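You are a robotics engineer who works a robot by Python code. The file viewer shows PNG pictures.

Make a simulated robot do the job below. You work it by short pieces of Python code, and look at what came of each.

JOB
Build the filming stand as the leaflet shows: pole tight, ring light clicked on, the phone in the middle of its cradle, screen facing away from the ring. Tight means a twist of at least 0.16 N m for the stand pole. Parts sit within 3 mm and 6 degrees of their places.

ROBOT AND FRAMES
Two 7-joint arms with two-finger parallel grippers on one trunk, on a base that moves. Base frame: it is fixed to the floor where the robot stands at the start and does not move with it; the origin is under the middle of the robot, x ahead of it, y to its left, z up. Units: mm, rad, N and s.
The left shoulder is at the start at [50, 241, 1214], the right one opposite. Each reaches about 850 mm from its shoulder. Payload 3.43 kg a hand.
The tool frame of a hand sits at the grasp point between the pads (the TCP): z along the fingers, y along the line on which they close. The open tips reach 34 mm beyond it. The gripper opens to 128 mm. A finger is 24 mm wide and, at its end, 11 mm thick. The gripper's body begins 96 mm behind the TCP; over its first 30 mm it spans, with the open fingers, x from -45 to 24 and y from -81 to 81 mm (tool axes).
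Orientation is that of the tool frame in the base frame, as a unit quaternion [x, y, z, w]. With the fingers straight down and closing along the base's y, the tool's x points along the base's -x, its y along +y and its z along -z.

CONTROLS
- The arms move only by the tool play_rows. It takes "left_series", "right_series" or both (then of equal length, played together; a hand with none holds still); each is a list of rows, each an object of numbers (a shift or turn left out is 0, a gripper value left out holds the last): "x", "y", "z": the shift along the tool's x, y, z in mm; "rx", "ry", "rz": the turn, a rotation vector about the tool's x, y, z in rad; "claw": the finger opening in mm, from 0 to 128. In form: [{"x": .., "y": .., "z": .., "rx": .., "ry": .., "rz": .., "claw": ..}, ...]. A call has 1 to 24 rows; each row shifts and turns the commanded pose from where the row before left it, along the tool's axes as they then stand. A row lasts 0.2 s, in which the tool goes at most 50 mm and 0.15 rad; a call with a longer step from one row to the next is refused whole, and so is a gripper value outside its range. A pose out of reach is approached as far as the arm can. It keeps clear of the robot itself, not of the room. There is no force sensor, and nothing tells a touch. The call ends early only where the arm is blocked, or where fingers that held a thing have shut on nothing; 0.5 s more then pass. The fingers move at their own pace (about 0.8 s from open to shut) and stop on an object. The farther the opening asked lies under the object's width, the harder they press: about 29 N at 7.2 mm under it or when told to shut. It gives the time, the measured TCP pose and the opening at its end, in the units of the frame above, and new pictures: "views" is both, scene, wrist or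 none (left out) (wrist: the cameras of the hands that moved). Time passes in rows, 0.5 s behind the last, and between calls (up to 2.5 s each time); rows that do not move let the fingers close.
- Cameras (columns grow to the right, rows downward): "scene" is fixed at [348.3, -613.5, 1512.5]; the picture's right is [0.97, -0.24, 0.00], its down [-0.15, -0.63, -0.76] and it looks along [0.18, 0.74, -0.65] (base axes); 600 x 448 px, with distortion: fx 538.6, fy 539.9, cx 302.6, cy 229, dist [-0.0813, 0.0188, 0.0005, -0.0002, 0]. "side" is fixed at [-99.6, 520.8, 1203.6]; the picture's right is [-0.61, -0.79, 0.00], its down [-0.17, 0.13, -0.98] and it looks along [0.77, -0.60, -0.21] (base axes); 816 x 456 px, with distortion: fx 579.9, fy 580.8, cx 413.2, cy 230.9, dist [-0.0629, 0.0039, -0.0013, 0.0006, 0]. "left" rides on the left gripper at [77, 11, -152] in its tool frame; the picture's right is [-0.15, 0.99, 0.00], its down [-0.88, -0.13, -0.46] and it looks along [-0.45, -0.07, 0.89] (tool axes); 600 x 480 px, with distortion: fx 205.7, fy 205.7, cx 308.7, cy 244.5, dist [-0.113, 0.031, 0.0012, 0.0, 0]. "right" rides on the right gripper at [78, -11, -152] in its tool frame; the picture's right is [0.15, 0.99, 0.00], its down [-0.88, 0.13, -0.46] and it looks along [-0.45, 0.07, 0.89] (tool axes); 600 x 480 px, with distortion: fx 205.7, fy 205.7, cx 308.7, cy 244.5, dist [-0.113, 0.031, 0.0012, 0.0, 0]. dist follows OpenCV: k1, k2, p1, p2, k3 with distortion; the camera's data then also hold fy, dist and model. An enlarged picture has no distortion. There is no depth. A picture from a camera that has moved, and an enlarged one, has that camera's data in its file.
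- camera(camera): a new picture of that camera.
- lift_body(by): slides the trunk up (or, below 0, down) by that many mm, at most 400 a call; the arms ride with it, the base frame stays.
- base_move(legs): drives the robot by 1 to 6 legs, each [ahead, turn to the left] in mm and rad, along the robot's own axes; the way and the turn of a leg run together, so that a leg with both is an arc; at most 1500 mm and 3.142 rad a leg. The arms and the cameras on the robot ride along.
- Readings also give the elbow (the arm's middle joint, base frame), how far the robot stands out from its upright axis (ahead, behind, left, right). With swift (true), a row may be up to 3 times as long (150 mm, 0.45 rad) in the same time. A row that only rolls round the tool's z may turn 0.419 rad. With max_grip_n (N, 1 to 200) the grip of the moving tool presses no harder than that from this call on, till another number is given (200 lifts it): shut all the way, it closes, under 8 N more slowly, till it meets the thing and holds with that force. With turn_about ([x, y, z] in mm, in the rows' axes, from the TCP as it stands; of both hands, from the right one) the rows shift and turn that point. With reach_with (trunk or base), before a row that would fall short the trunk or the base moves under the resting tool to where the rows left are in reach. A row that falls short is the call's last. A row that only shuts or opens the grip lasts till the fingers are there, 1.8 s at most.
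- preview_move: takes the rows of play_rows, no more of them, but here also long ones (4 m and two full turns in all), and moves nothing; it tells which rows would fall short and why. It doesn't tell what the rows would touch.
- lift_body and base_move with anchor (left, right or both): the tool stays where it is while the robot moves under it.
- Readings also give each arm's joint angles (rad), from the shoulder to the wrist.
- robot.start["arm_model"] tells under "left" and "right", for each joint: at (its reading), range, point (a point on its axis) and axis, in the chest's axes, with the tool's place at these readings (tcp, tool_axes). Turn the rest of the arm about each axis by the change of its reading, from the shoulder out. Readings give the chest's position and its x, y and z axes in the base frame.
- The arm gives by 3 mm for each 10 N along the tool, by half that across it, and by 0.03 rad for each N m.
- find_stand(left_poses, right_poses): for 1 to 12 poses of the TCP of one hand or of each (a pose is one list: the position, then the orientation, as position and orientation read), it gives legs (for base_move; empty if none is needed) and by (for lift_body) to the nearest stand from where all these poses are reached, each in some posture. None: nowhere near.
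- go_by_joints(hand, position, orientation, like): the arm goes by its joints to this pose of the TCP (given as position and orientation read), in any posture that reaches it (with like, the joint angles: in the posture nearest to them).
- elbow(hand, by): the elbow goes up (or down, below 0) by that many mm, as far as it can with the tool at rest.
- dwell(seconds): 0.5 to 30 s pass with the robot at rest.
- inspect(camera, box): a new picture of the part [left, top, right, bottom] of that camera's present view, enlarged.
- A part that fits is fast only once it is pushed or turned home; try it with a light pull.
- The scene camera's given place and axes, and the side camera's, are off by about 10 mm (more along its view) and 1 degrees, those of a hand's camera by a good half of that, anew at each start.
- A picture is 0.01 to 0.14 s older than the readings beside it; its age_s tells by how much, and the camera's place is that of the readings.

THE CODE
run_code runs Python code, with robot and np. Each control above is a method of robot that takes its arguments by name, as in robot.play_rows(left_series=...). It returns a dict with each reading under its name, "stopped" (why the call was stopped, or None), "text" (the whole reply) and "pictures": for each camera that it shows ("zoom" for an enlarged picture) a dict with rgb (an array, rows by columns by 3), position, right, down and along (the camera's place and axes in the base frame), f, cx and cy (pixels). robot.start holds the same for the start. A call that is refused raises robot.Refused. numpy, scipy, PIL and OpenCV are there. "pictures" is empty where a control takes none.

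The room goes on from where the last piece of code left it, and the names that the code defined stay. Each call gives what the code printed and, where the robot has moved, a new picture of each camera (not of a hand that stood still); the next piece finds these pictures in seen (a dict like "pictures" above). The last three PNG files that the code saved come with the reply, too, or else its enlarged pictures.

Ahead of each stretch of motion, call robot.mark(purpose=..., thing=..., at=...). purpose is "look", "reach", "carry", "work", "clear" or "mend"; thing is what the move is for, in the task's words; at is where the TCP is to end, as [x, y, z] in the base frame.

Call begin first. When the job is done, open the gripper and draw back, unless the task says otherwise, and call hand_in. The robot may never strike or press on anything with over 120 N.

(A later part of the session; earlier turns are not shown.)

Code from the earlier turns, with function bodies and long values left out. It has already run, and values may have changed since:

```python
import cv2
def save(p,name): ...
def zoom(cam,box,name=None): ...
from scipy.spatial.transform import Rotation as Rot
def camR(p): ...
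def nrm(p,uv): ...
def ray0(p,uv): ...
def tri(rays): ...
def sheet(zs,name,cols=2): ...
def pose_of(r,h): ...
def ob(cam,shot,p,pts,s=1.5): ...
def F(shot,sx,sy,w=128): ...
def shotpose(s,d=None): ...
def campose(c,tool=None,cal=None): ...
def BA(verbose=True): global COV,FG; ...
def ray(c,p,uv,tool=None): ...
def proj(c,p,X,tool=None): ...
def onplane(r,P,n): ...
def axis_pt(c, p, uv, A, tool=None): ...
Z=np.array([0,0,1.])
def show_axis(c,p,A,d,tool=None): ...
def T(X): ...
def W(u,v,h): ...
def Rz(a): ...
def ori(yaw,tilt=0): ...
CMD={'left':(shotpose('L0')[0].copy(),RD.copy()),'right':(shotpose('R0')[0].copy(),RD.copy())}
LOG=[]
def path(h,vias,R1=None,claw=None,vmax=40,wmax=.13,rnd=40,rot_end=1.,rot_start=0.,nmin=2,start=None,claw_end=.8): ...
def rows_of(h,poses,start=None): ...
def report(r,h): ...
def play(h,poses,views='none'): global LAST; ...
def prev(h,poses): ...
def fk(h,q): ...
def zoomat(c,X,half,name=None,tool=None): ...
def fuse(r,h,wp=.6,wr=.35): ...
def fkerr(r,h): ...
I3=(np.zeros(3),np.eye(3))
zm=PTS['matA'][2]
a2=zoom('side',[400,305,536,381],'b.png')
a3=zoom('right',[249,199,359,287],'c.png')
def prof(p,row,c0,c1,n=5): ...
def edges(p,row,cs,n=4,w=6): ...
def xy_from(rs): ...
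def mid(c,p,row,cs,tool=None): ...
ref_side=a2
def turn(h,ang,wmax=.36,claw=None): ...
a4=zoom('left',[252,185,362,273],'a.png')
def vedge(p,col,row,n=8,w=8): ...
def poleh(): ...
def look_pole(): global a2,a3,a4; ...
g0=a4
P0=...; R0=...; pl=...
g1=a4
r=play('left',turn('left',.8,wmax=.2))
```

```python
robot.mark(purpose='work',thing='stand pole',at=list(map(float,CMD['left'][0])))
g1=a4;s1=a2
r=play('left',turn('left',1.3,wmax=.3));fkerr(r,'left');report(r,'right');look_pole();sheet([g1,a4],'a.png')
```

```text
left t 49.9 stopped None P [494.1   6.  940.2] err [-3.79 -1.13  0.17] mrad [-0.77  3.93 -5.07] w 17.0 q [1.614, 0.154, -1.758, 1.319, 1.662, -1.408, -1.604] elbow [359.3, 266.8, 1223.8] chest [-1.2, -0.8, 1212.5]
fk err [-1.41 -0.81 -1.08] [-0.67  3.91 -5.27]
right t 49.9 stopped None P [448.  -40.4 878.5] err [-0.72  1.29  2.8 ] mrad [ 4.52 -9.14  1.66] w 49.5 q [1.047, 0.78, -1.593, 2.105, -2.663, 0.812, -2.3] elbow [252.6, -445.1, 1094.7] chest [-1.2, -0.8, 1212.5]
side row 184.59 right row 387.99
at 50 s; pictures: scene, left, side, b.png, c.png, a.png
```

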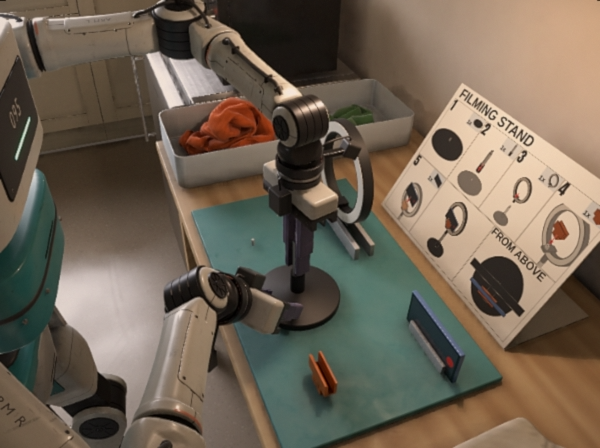

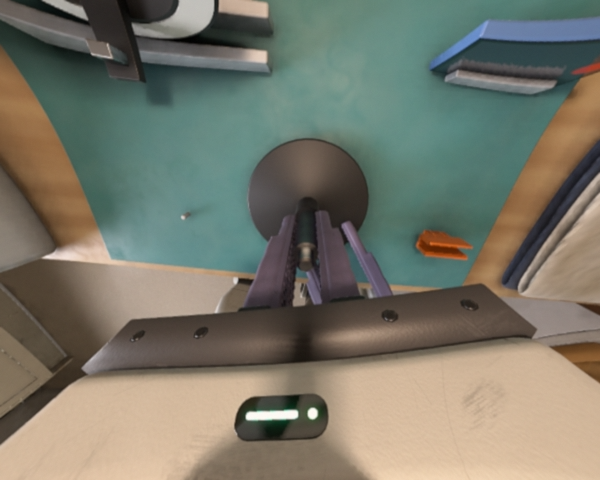

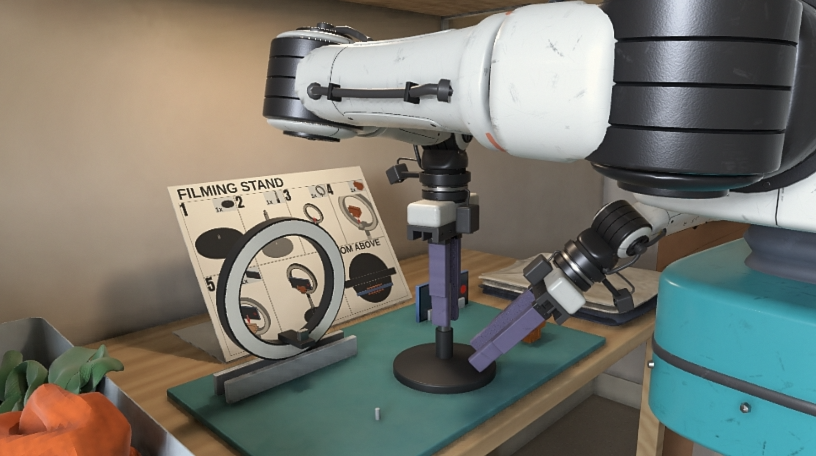

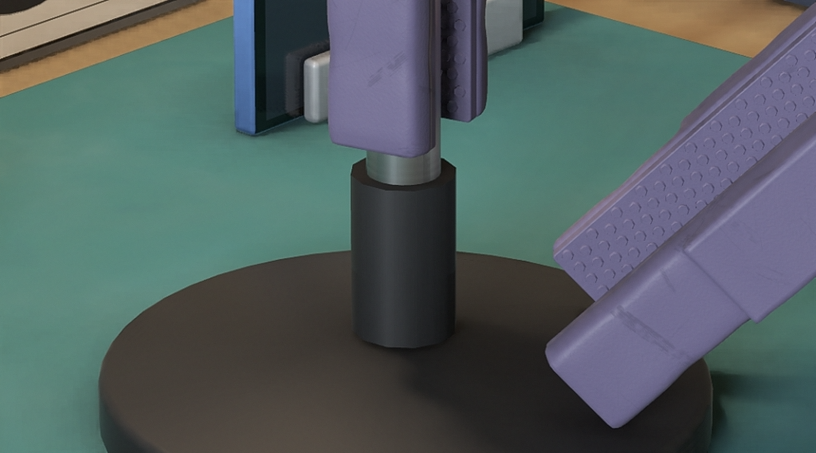

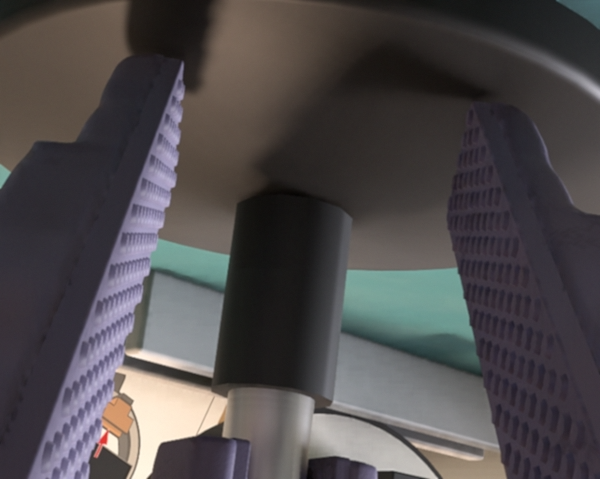

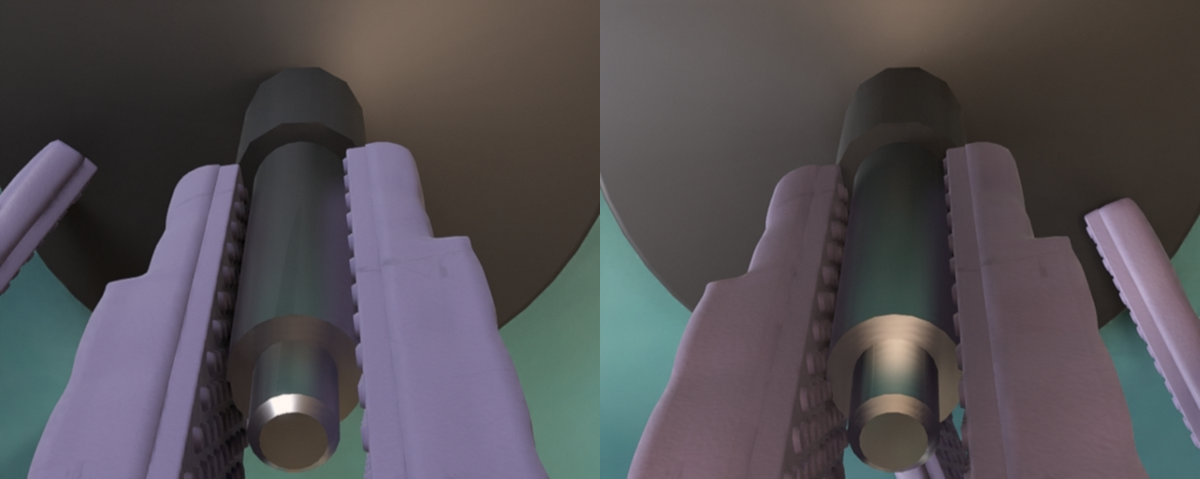

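```python
robot.mark(purpose='work',thing='stand pole',at=list(map(float,CMD['left'][0])))
g1=a4;s1=a2
r=play('left',turn('left',1.3,wmax=.3));fkerr(r,'left');report(r,'right');look_pole();sheet([g1,a4],'a.png')
```

```text
left t 51.4 stopped None P [495.3   7.2 940. ] err [-2.59  0.07 -0.03] mrad [ 2.67  0.92 -2.65] w 17.0 q [1.592, 0.162, -1.723, 1.321, 1.63, -1.435, -2.901] elbow [361.4, 273.3, 1215.1] chest [-0.4, 0.8, 1211.7]
fk err [-0.71  1.31 -1.17] [ 2.04  2.77 -2.25]
right t 51.4 stopped None P [448.  -40.4 878.5] err [-0.72  1.29  2.8 ] mrad [ 4.52 -9.14  1.66] w 49.5 q [1.051, 0.782, -1.593, 2.107, -2.66, 0.813, -2.3] elbow [254.4, -444.8, 1096.1] chest [-0.4, 0.8, 1211.7]
side row 185.35 right row 386.96
at 51 s; pictures: scene, left, side, b.png, c.png, a.png
```

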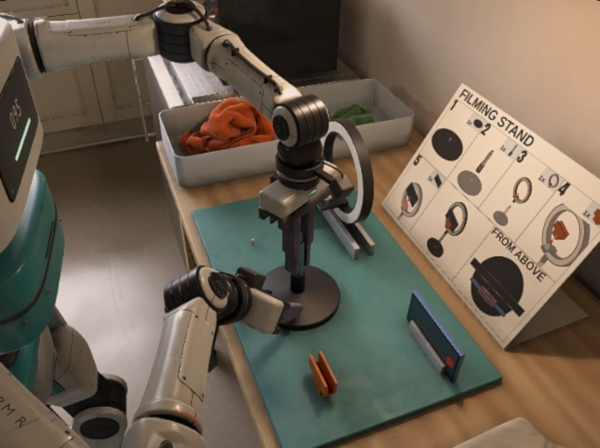

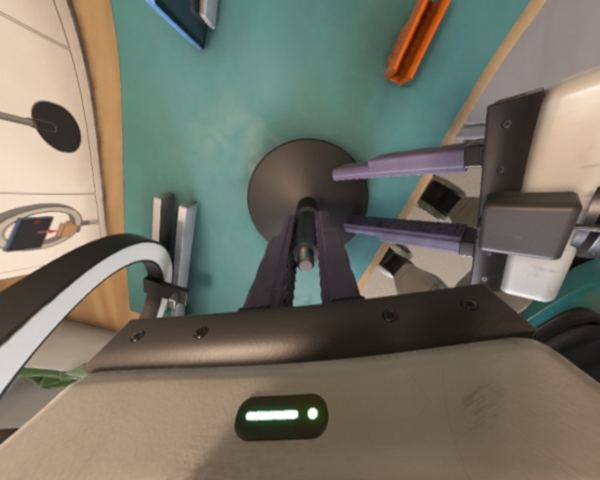

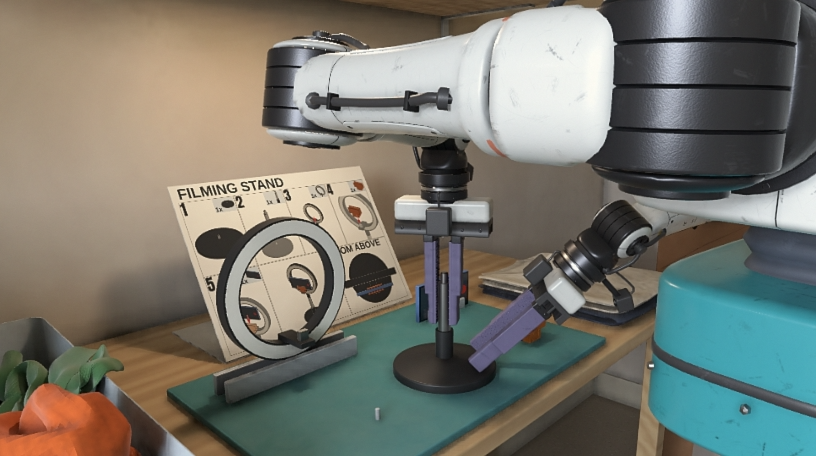

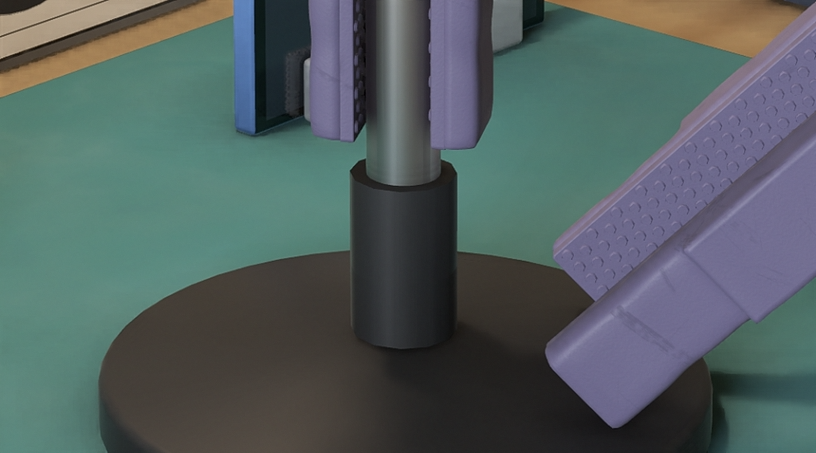

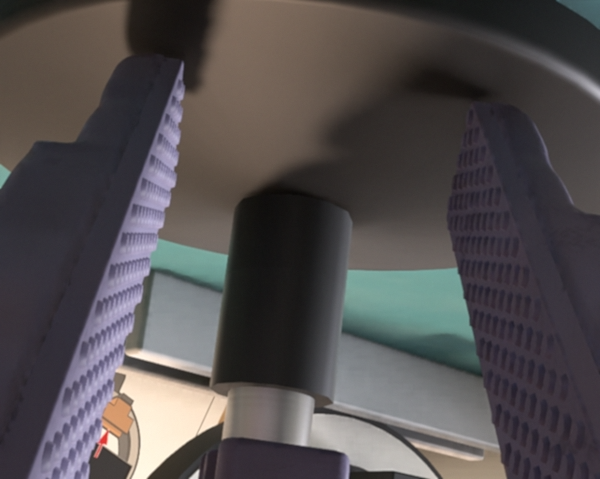

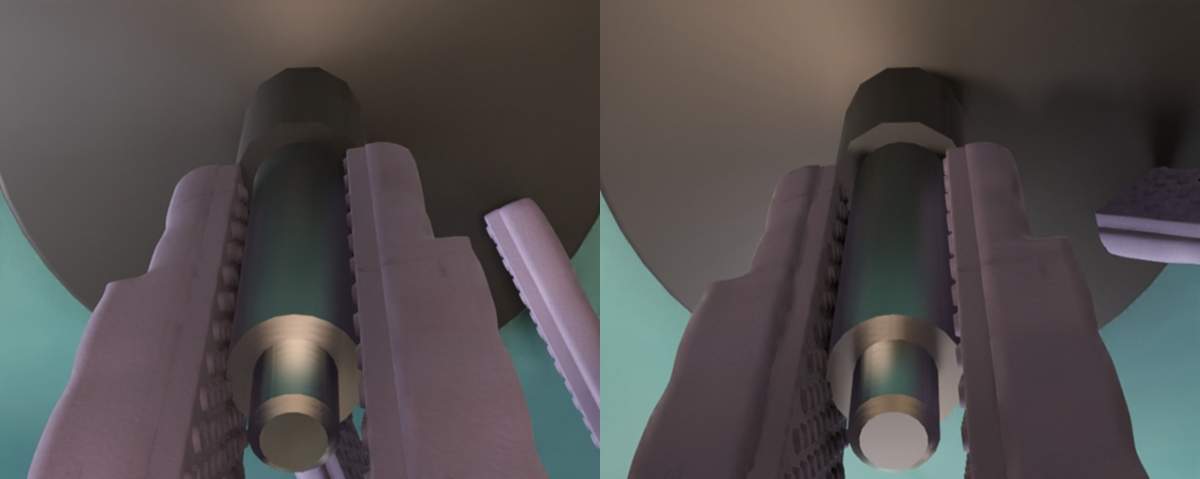

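```python
robot.mark(purpose='work',thing='stand pole',at=list(map(float,CMD['left'][0])))
P0,R0=CMD['left']
pl=[(P0,R0,32)]+turn('left',-5.7,wmax=.41)
pl.append((pl[-1][0],pl[-1][1],0))
r=play('left',pl);fkerr(r,'left');look_pole();g0=a4
if not r['stopped'] and 15<r['left_width']<19:
    P0,R0=CMD['left'];P1=P0+[0,0,-1.3]
    pl=[(P1,R0@Rz(.05),None)]+[(P1,R@Rz(.05),None) for _,R,_ in turn('left',2.3,wmax=.3)]
    r=play('left',pl);fkerr(r,'left');report(r,'right');look_pole()
    sheet([g0,a4],'a.png')
```

```text
left t 56.6 stopped None P [496.5   7.  939.8] err [-1.39 -0.13 -0.23] mrad [ 1.47 -1.36  3.37] w 17.0 q [1.724, 0.124, -1.927, 1.318, 1.812, -1.29, 2.782] elbow [356.5, 260.6, 1251.8] chest [-0.1, 0.8, 1214.0]
fk err [-0.5   0.15 -0.63] [0.95 1.62 1.88]
side row 185.35 right row 387.05
left t 59.0 stopped None P [496.6   7.1 939.5] err [-1.29 -0.03  0.77] mrad [-1.88  0.69 -4.83] w 17.0 q [1.642, 0.147, -1.808, 1.314, 1.702, -1.37, 0.438] elbow [358.5, 264.7, 1231.3] chest [-1.2, -0.7, 1214.0]
fk err [-0.02 -0.31 -0.58] [-1.8   2.72 -5.16]
right t 59.0 stopped None P [448.1 -40.4 878.5] err [-0.62  1.29  2.8 ] mrad [ 4.52 -9.14  1.66] w 49.5 q [1.045, 0.78, -1.595, 2.101, -2.667, 0.81, -2.299] elbow [255.7, -446.1, 1096.3] chest [-1.2, -0.7, 1214.0]
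side row 186.76 right row 385.43
at 59 s; pictures: scene, left, side, b.png, c.png, a.png
```

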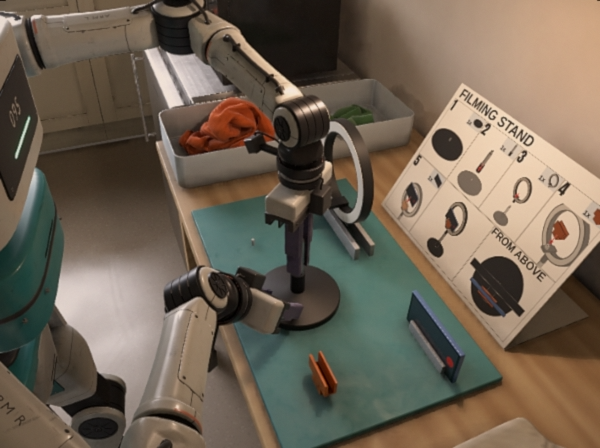

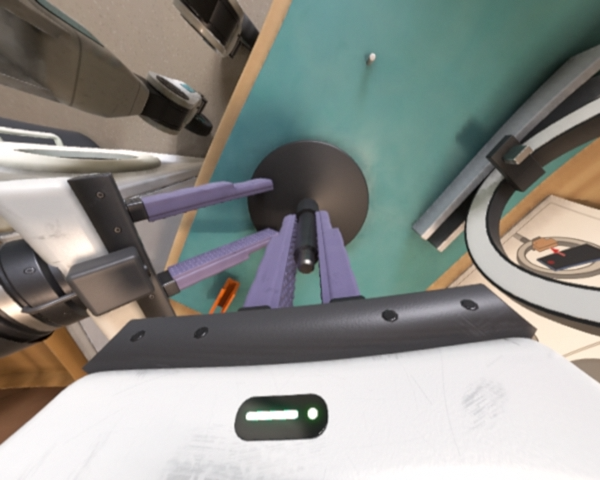

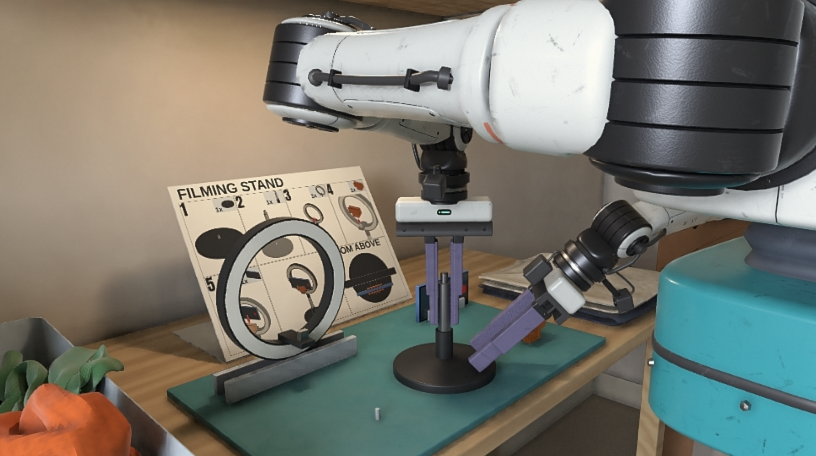

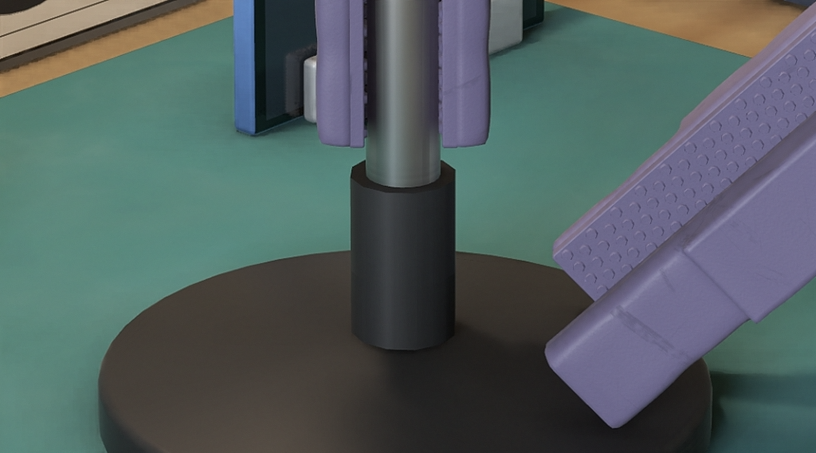

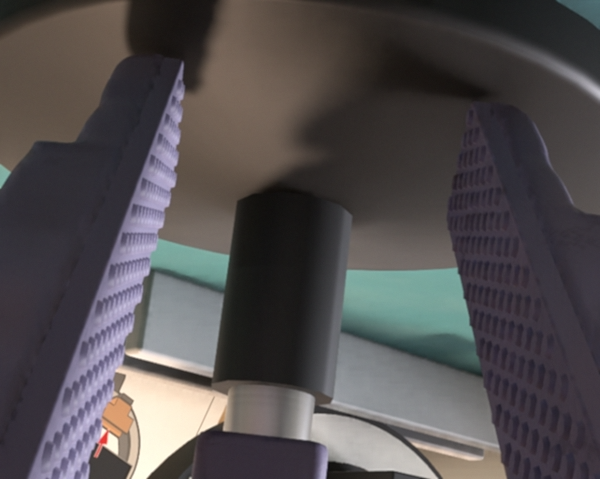

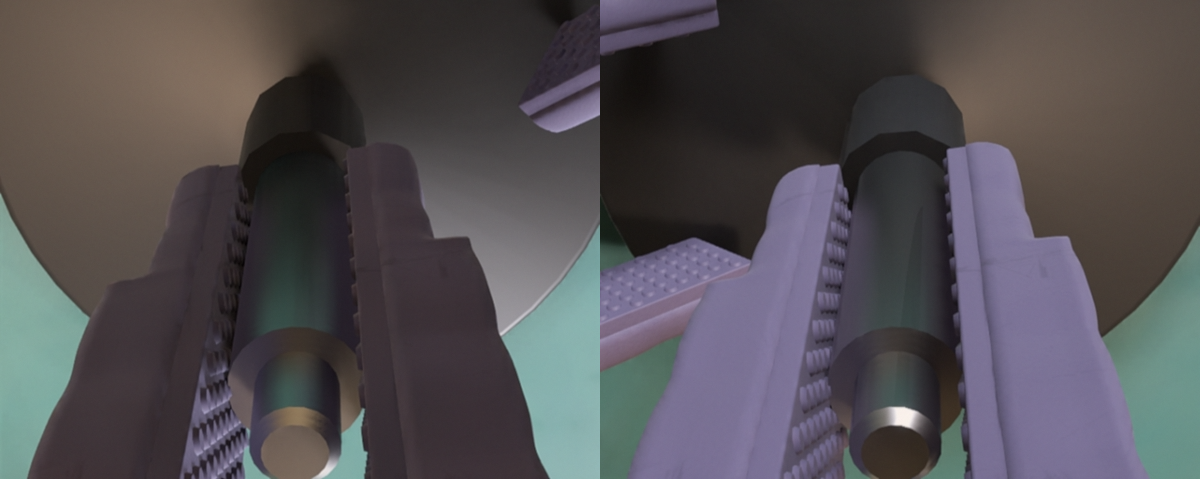

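```python
robot.mark(purpose='work',thing='stand pole',at=list(map(float,CMD['left'][0])))
g1=a4;s1=a2;rr1=a3
r=play('left',turn('left',1.3,wmax=.25));fkerr(r,'left');report(r,'right');look_pole();sheet([g1,a4],'a.png')
```

```text
left t 60.7 stopped None P [497.1   8.  938.8] err [-0.79  0.87  0.07] mrad [0.   0.   8.07] w 17.3 q [1.618, 0.155, -1.768, 1.314, 1.667, -1.4, -0.848] elbow [355.1, 268.9, 1223.2] chest [-1.3, 1.3, 1213.4]
fk err [0.86 1.01 0.08] [-0.23  1.74  7.94]
right t 60.7 stopped None P [448.1 -40.3 878.5] err [-0.62  1.39  2.8 ] mrad [ 4.52 -9.14  1.66] w 49.5 q [1.047, 0.78, -1.595, 2.103, -2.663, 0.812, -2.299] elbow [255.7, -446.1, 1096.3] chest [-1.3, 1.3, 1213.4]
side row 186.86 right row 385.32
at 61 s; pictures: scene, left, side, b.png, c.png, a.png
```

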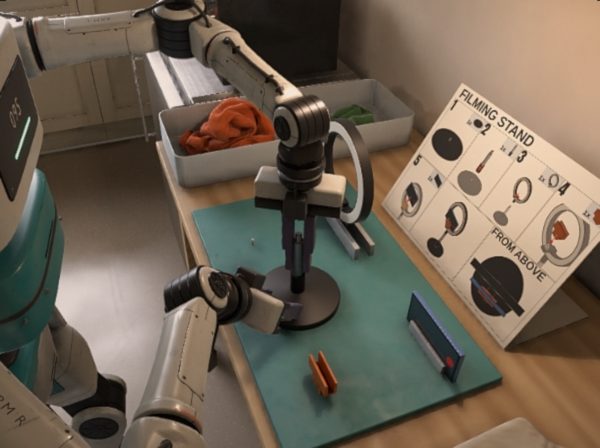

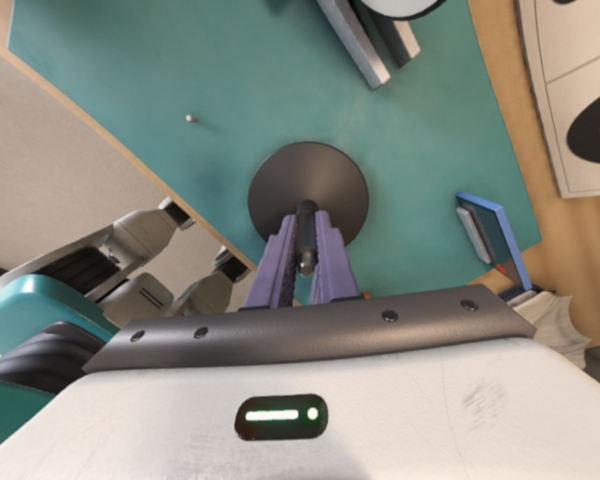

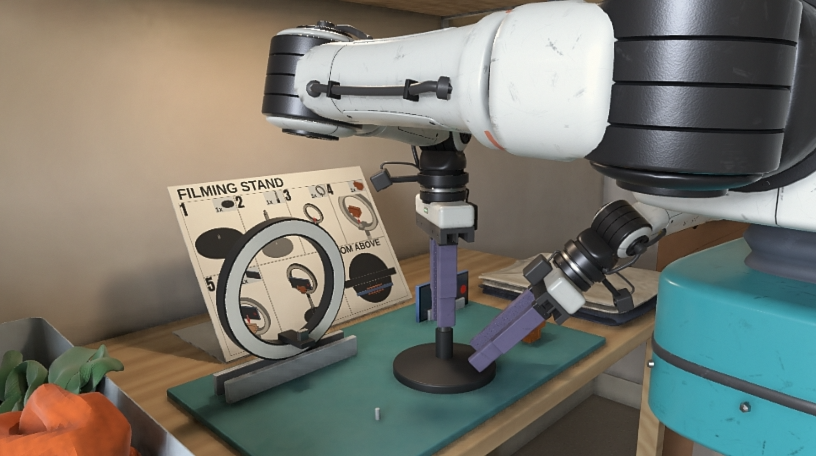

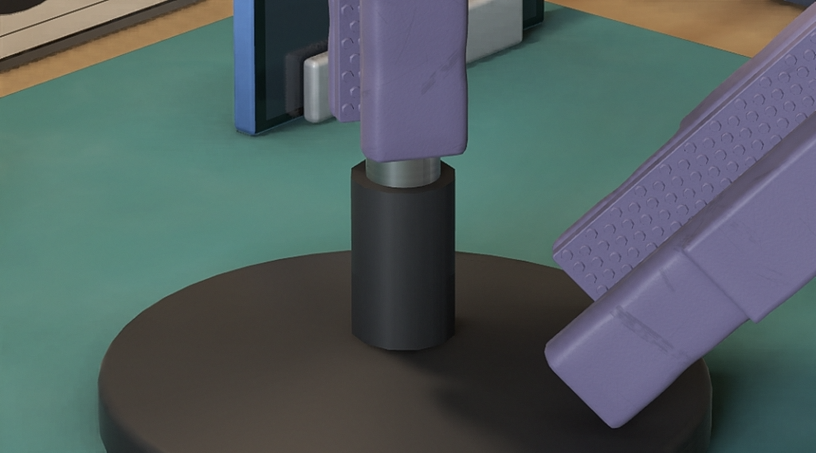

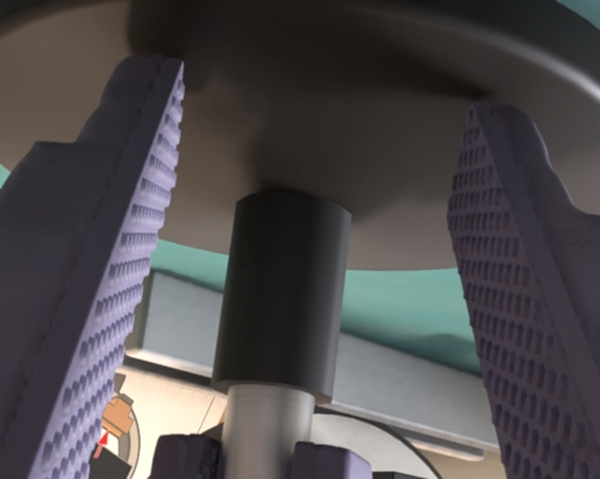

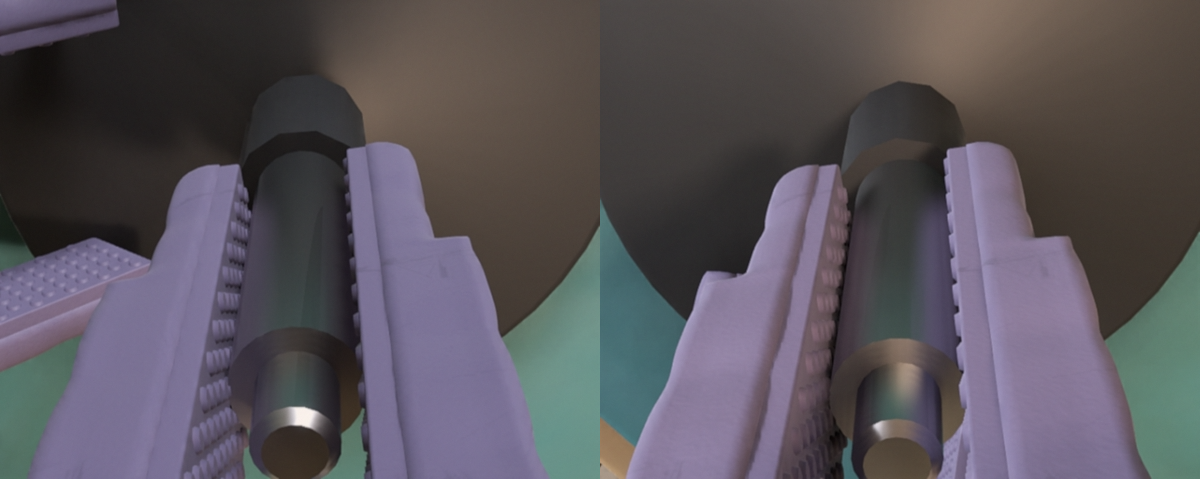

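```python
def rim(p,c0,c1,r0,r1):
    im=np.asarray(p['rgb']).astype(float);g=im[...,1]-im[...,0];out=[]
    for c in range(c0,c1):
        col=im[r0:r1,c,1];d=np.abs(col[2:]-col[:-2]);i=d.argmax();lo,hi=max(0,i-2),min(len(d),i+3)
        out.append(r0+1+np.sum(np.arange(lo,hi)*d[lo:hi]**2)/np.sum(d[lo:hi]**2))
    return np.array(out)
from scipy.ndimage import uniform_filter1d as uf
for p in (ref_side,s1,a2):
    y=rim(p,150,345,235,340);x=np.arange(len(y));e=uf(y-np.polyval(np.polyfit(x,y,4),x),7);print(np.round(e[::8],2))
def crop(p,b,k=3,gain=2.5):
    im=np.asarray(p['rgb'])[b[1]:b[3],b[0]:b[2]].astype(float)*gain
    return {'rgb':cv2.resize(np.clip(im,0,255).astype(np.uint8),None,fx=k,fy=k,interpolation=cv2.INTER_CUBIC)}
sheet([crop(s1,[330,140,480,370]),crop(a2,[330,140,480,370])],'a.png')
print([round(float(Rot.from_matrix(fk('left',l[4])[1]@l[2][1].T).as_rotvec()[2]*1000),1) for l in LOG if l[0]=='left'])
```

```text
[ 0.08  0.09 -0.23 -0.04  0.09 -0.05  0.04  0.16  0.03 -0.12  0.03  0.06 -0.05 -0.06  0.03  0.07 -0.11 -0.09  0.06  0.1  -0.02 -0.1   0.07  0.06
 -0.11]
[ 0.15  0.01 -0.22  0.07  0.   -0.12  0.11  0.15 -0.07 -0.06  0.09  0.05 -0.13 -0.01  0.08 -0.   -0.17 -0.05  0.07  0.08 -0.06 -0.02  0.1   0.04
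 -0.1 ]
[ 0.19  0.01 -0.25  0.09  0.05 -0.13  0.09  0.15 -0.09 -0.05  0.09  0.03 -0.09  0.    0.06  0.   -0.15 -0.07  0.08  0.05 -0.06  0.01  0.1   0.04
 -0.11]
[4.9, 3.3, -1.3, -1.0, -1.0, -1.4, -1.5, 3.9, -0.8, 4.8, -3.6, -1.0, 2.8, -3.8, 1.1, 3.0, 4.4, -2.0, -1.2, -5.3, -2.3, 1.9, -5.2, 7.9]
at 61 s; pictures: a.png
```

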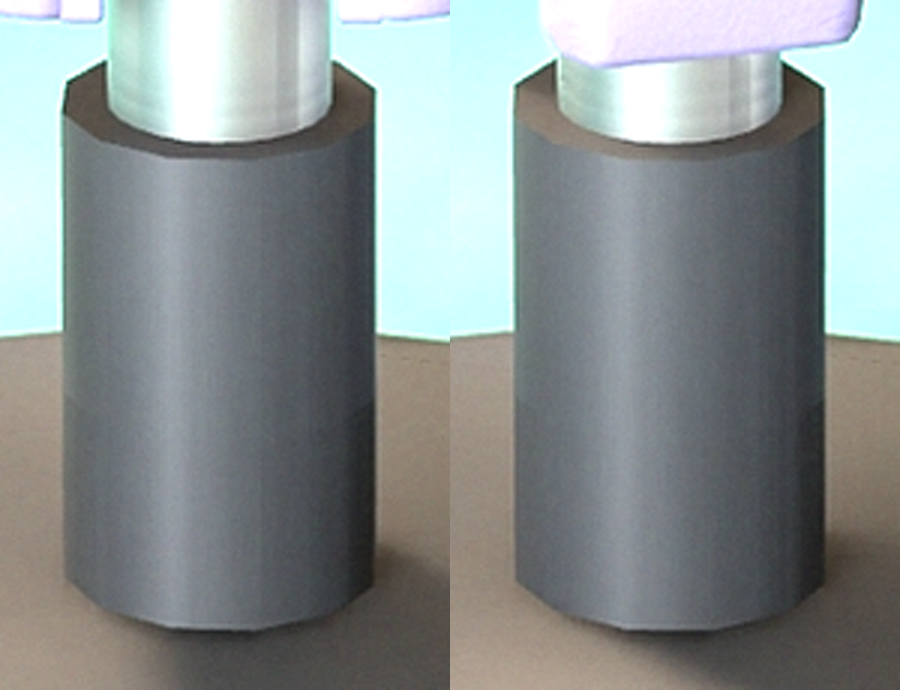

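```python
w0=zoom('left',[130,10,530,330]);q0=r['left_joint angles']
robot.mark(purpose='clear',thing='stand pole',at=list(map(float,CMD['left'][0])))
r=play('left',[(CMD['left'][0],CMD['left'][1],50)]);fkerr(r,'left')
w1=zoom('left',[130,10,530,330],'a.png')
g=[cv2.cvtColor(np.asarray(w['rgb']).astype(np.uint8),cv2.COLOR_RGB2GRAY) for w in (w0,w1)]
p0=cv2.goodFeaturesToTrack(g[0],200,.02,8);p1,st_,er=cv2.calcOpticalFlowPyrLK(g[0],g[1],p0,None,winSize=(15,15))
a=[];b=[]
for u,v,s in zip(p0[:,0],p1[:,0],st_[:,0]):
    if not s or u[1]>330 or (170<u[0]<360 and u[1]>170): continue
    a.append(onplane(ray('left',w0,u,CMD['left']),[0,0,zm],Z)[:2]);b.append(onplane(ray('left',w1,v,CMD['left']),[0,0,zm],Z)[:2])
a=np.array(a);b=np.array(b);ac=a-a.mean(0);bc=b-b.mean(0)
print(len(a),'yaw change mrad',-1000*np.sum(ac[:,0]*bc[:,1]-ac[:,1]*bc[:,0])/np.sum(ac*ac))
a2=zoom('side',[377,260,513,336],'b.png');a1=zoom('scene',[246,205,346,280],'c.png')
```

```text
left t 62.0 stopped None P [497.2   7.7 938.4] err [-0.69  0.57 -0.33] mrad [0.   0.   3.62] w 50.2 q [1.618, 0.155, -1.77, 1.316, 1.665, -1.398, -0.85] elbow [356.5, 268.9, 1223.0] chest [-1.0, 1.1, 1213.3]
fk err [ 0.79  1.09 -0.68] [ 0.75 -0.19  3.73]
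29 yaw change mrad -5.66191801065603
at 62 s; pictures: scene, left, side, a.png, b.png, c.png
```

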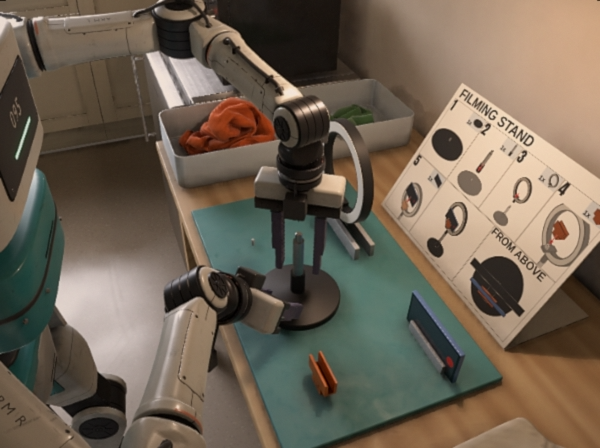

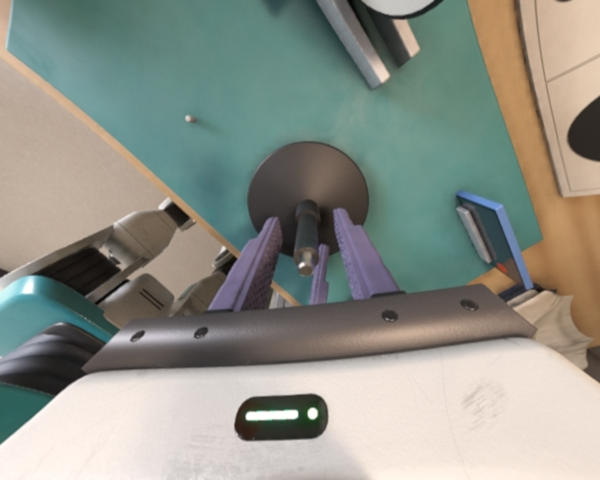

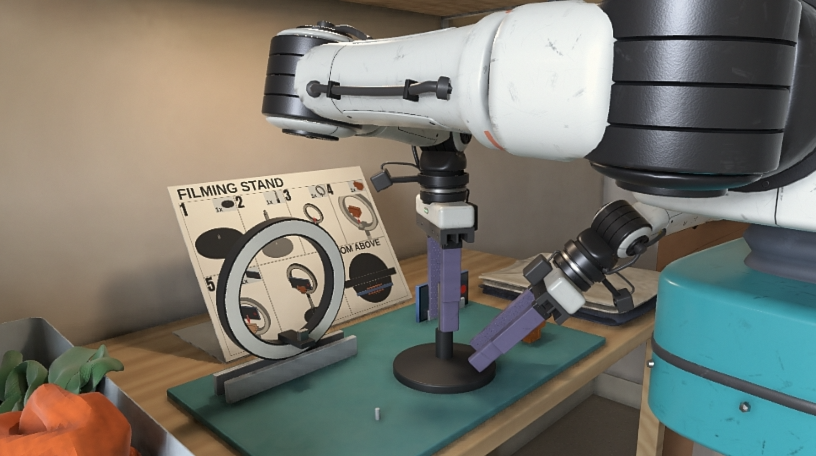

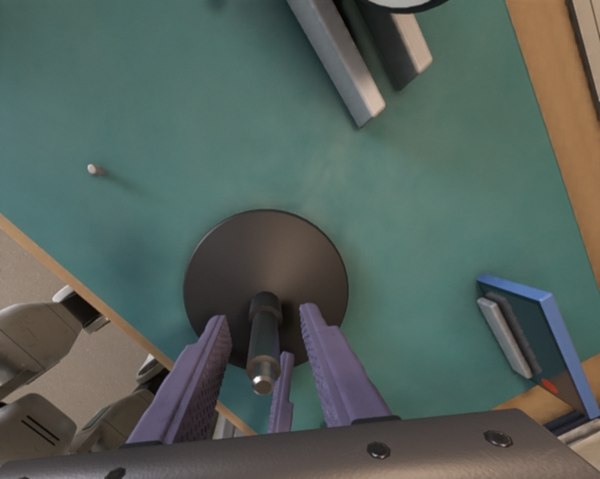

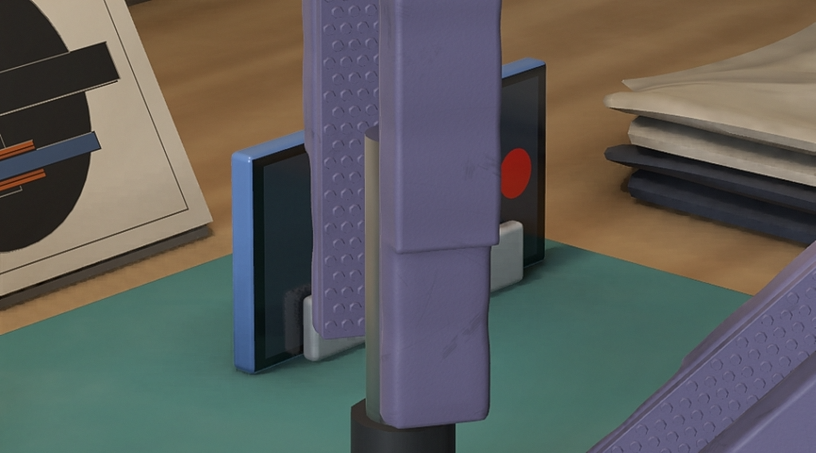

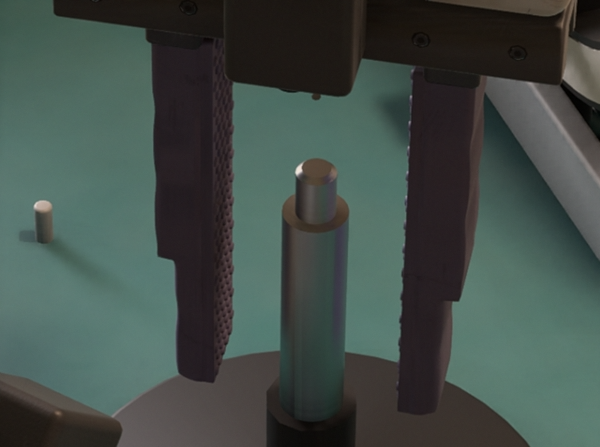

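```python
a4=zoom('left',[252,185,362,273])
ph=[]
ctr=onplane(ray('left',g1,(296,452),I3),[0,0,-41],Z)
for uv in [(299,81),(329,85),(270,91)]:
    X=onplane(ray('left',a4,uv,I3),[0,0,85.3],Z); ph.append(X)
print(ph,np.degrees(np.arctan2(*(ph[1]-ph[2])[[0,1]])))
P0,R0=CMD['left'];P1=P0+[-.6,-.7,-33]
robot.mark(purpose='work',thing='stand pole',at=list(map(float,P1)))
pl=path('left',[P1],R0@Rz(-np.radians(17)),claw=38,vmax=14)
pl.append((pl[-1][0],pl[-1][1],0))
r=play('left',pl);fkerr(r,'left');look_pole();g1=a4;s1=a2
w0=zoom('left',[130,10,530,330])
```

```text
[array([11.37,  0.29, 85.3 ]), array([ 9.61,  6.51, 85.3 ]), array([10.12, -6.18, 85.3 ])] -2.2932152546468725
left t 63.6 stopped None P [497.4   6.3 906.1] err [ 0.11 -0.13  0.37] mrad [ 0.19  2.82 -0.02] w 24.7 q [1.578, 0.138, -1.82, 1.293, 1.648, -1.335, -0.559] elbow [361.2, 262.0, 1209.0] chest [-1.0, 1.2, 1212.9]
fk err [ 0.97  0.55 -0.3 ] [0.23 0.94 1.38]
side row 180.3 right row 385.27
at 64 s; pictures: scene, left, side, b.png, c.png, a.png
```

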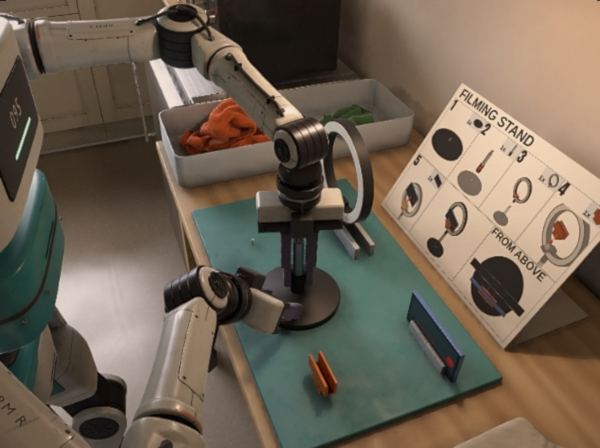

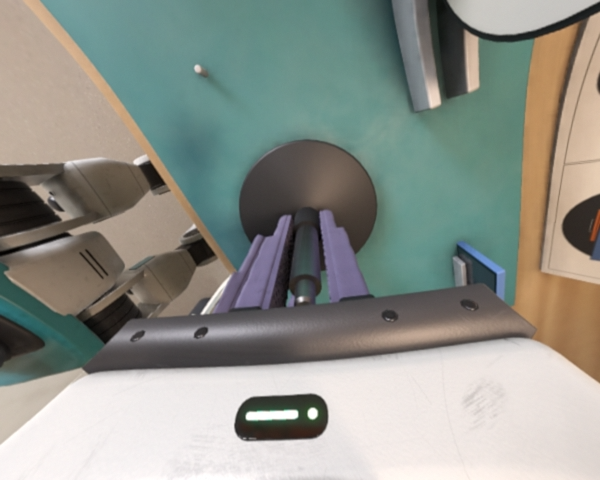

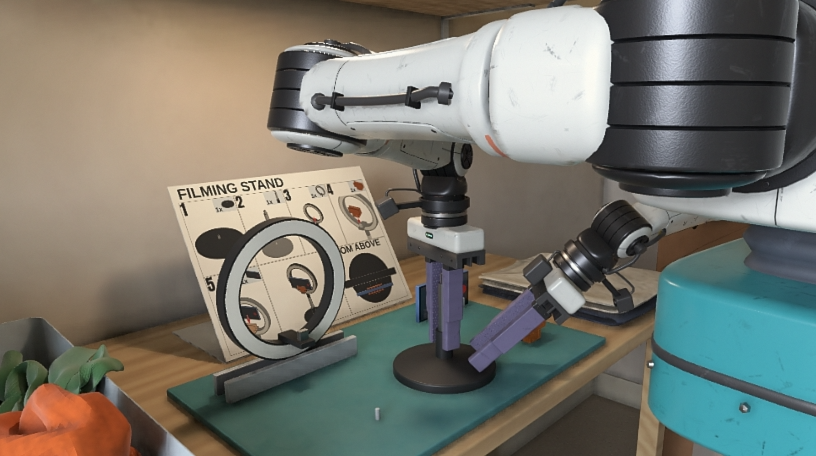

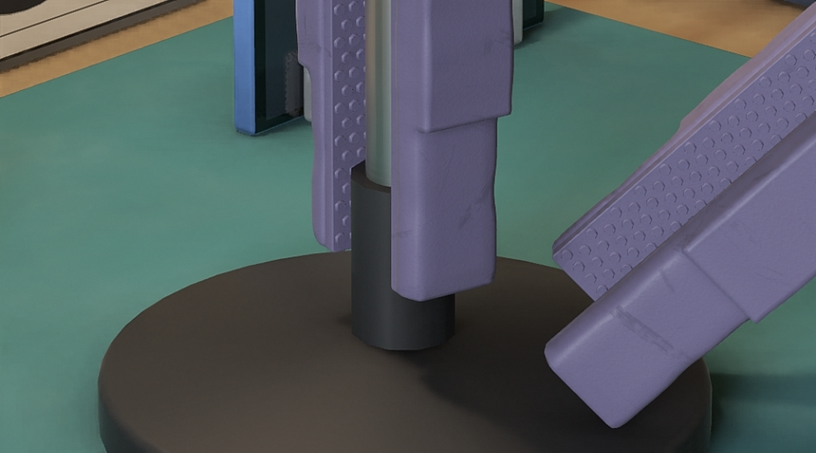

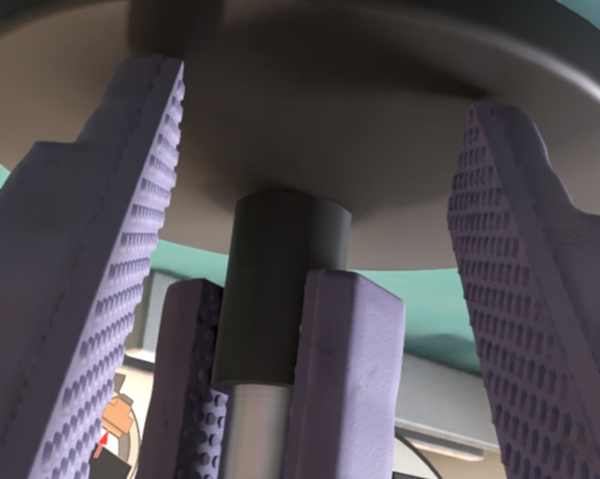

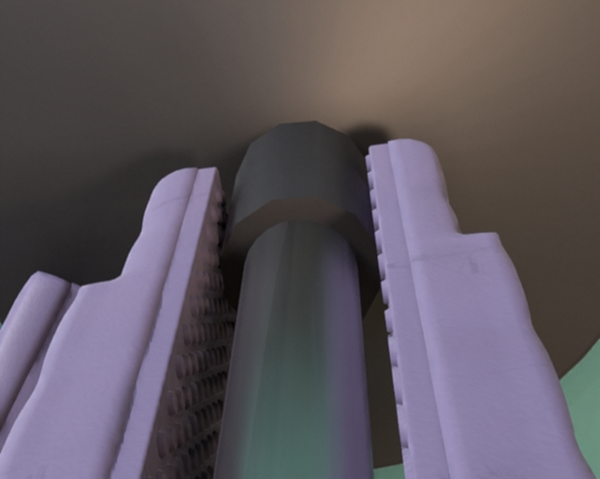

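```python
def yawchange(w0,w1,T0,T1):
    # rectify both on the mat plane using the commanded poses, and register
    def rect(w,Tt):
        xs,ys=np.meshgrid(np.arange(300,800,.5),np.arange(-200,300,.5));X=np.c_[xs.ravel(),ys.ravel(),np.full(xs.size,zm)]
        uv=proj('left',w,X,Tt).reshape(*xs.shape,2).astype(np.float32)
        return cv2.remap(cv2.cvtColor(np.asarray(w['rgb']).astype(np.uint8),cv2.COLOR_RGB2GRAY),uv[...,0],uv[...,1],cv2.INTER_LINEAR)
    return rect(w0,T0),rect(w1,T1)
T0=CMD['left']
robot.mark(purpose='work',thing='stand pole',at=list(map(float,CMD['left'][0])))
r=play('left',turn('left',.12,wmax=.05));fkerr(r,'left');report(r,'right');look_pole();sheet([g1,a4],'a.png')
w1=zoom('left',[130,10,530,330]);T1=CMD['left']
sheet([crop(s1,[330,140,480,370]),crop(a2,[330,140,480,370])],'b.png')
for p in (s1,a2):
    y=rim(p,150,310,235,340);x=np.arange(len(y));e=uf(y-np.polyval(np.polyfit(x,y,4),x),7);print(np.round(e[::8],2))
```

```text
left t 64.5 stopped None P [497.5   6.8 906.2] err [0.21 0.37 0.47] mrad [ 0.    0.   13.44] w 24.7 q [1.573, 0.14, -1.813, 1.293, 1.642, -1.34, -0.665] elbow [360.2, 266.4, 1208.3] chest [-1.1, 1.1, 1212.9]
fk err [ 0.96  0.94 -0.48] [ 0.27  1.72 15.95]
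right t 64.5 stopped None P [448.1 -40.3 878.5] err [-0.62  1.39  2.8 ] mrad [ 4.52 -9.14  1.66] w 49.5 q [1.047, 0.78, -1.593, 2.105, -2.663, 0.813, -2.299] elbow [255.7, -446.1, 1096.3] chest [-1.1, 1.1, 1212.9]
side row 176.85 right row 385.24
[ 0.17 -0.01 -0.2   0.03  0.09 -0.09  0.13  0.12 -0.12 -0.08  0.07  0.01 -0.14 -0.    0.11  0.03 -0.11 -0.    0.08  0.01]
[ 0.12 -0.01 -0.19  0.02  0.08 -0.09  0.1   0.12 -0.1  -0.06  0.06  0.01 -0.14 -0.02  0.12  0.05 -0.12  0.02  0.06  0.01]
at 65 s; pictures: scene, left, side, c.png, a.png, b.png
```

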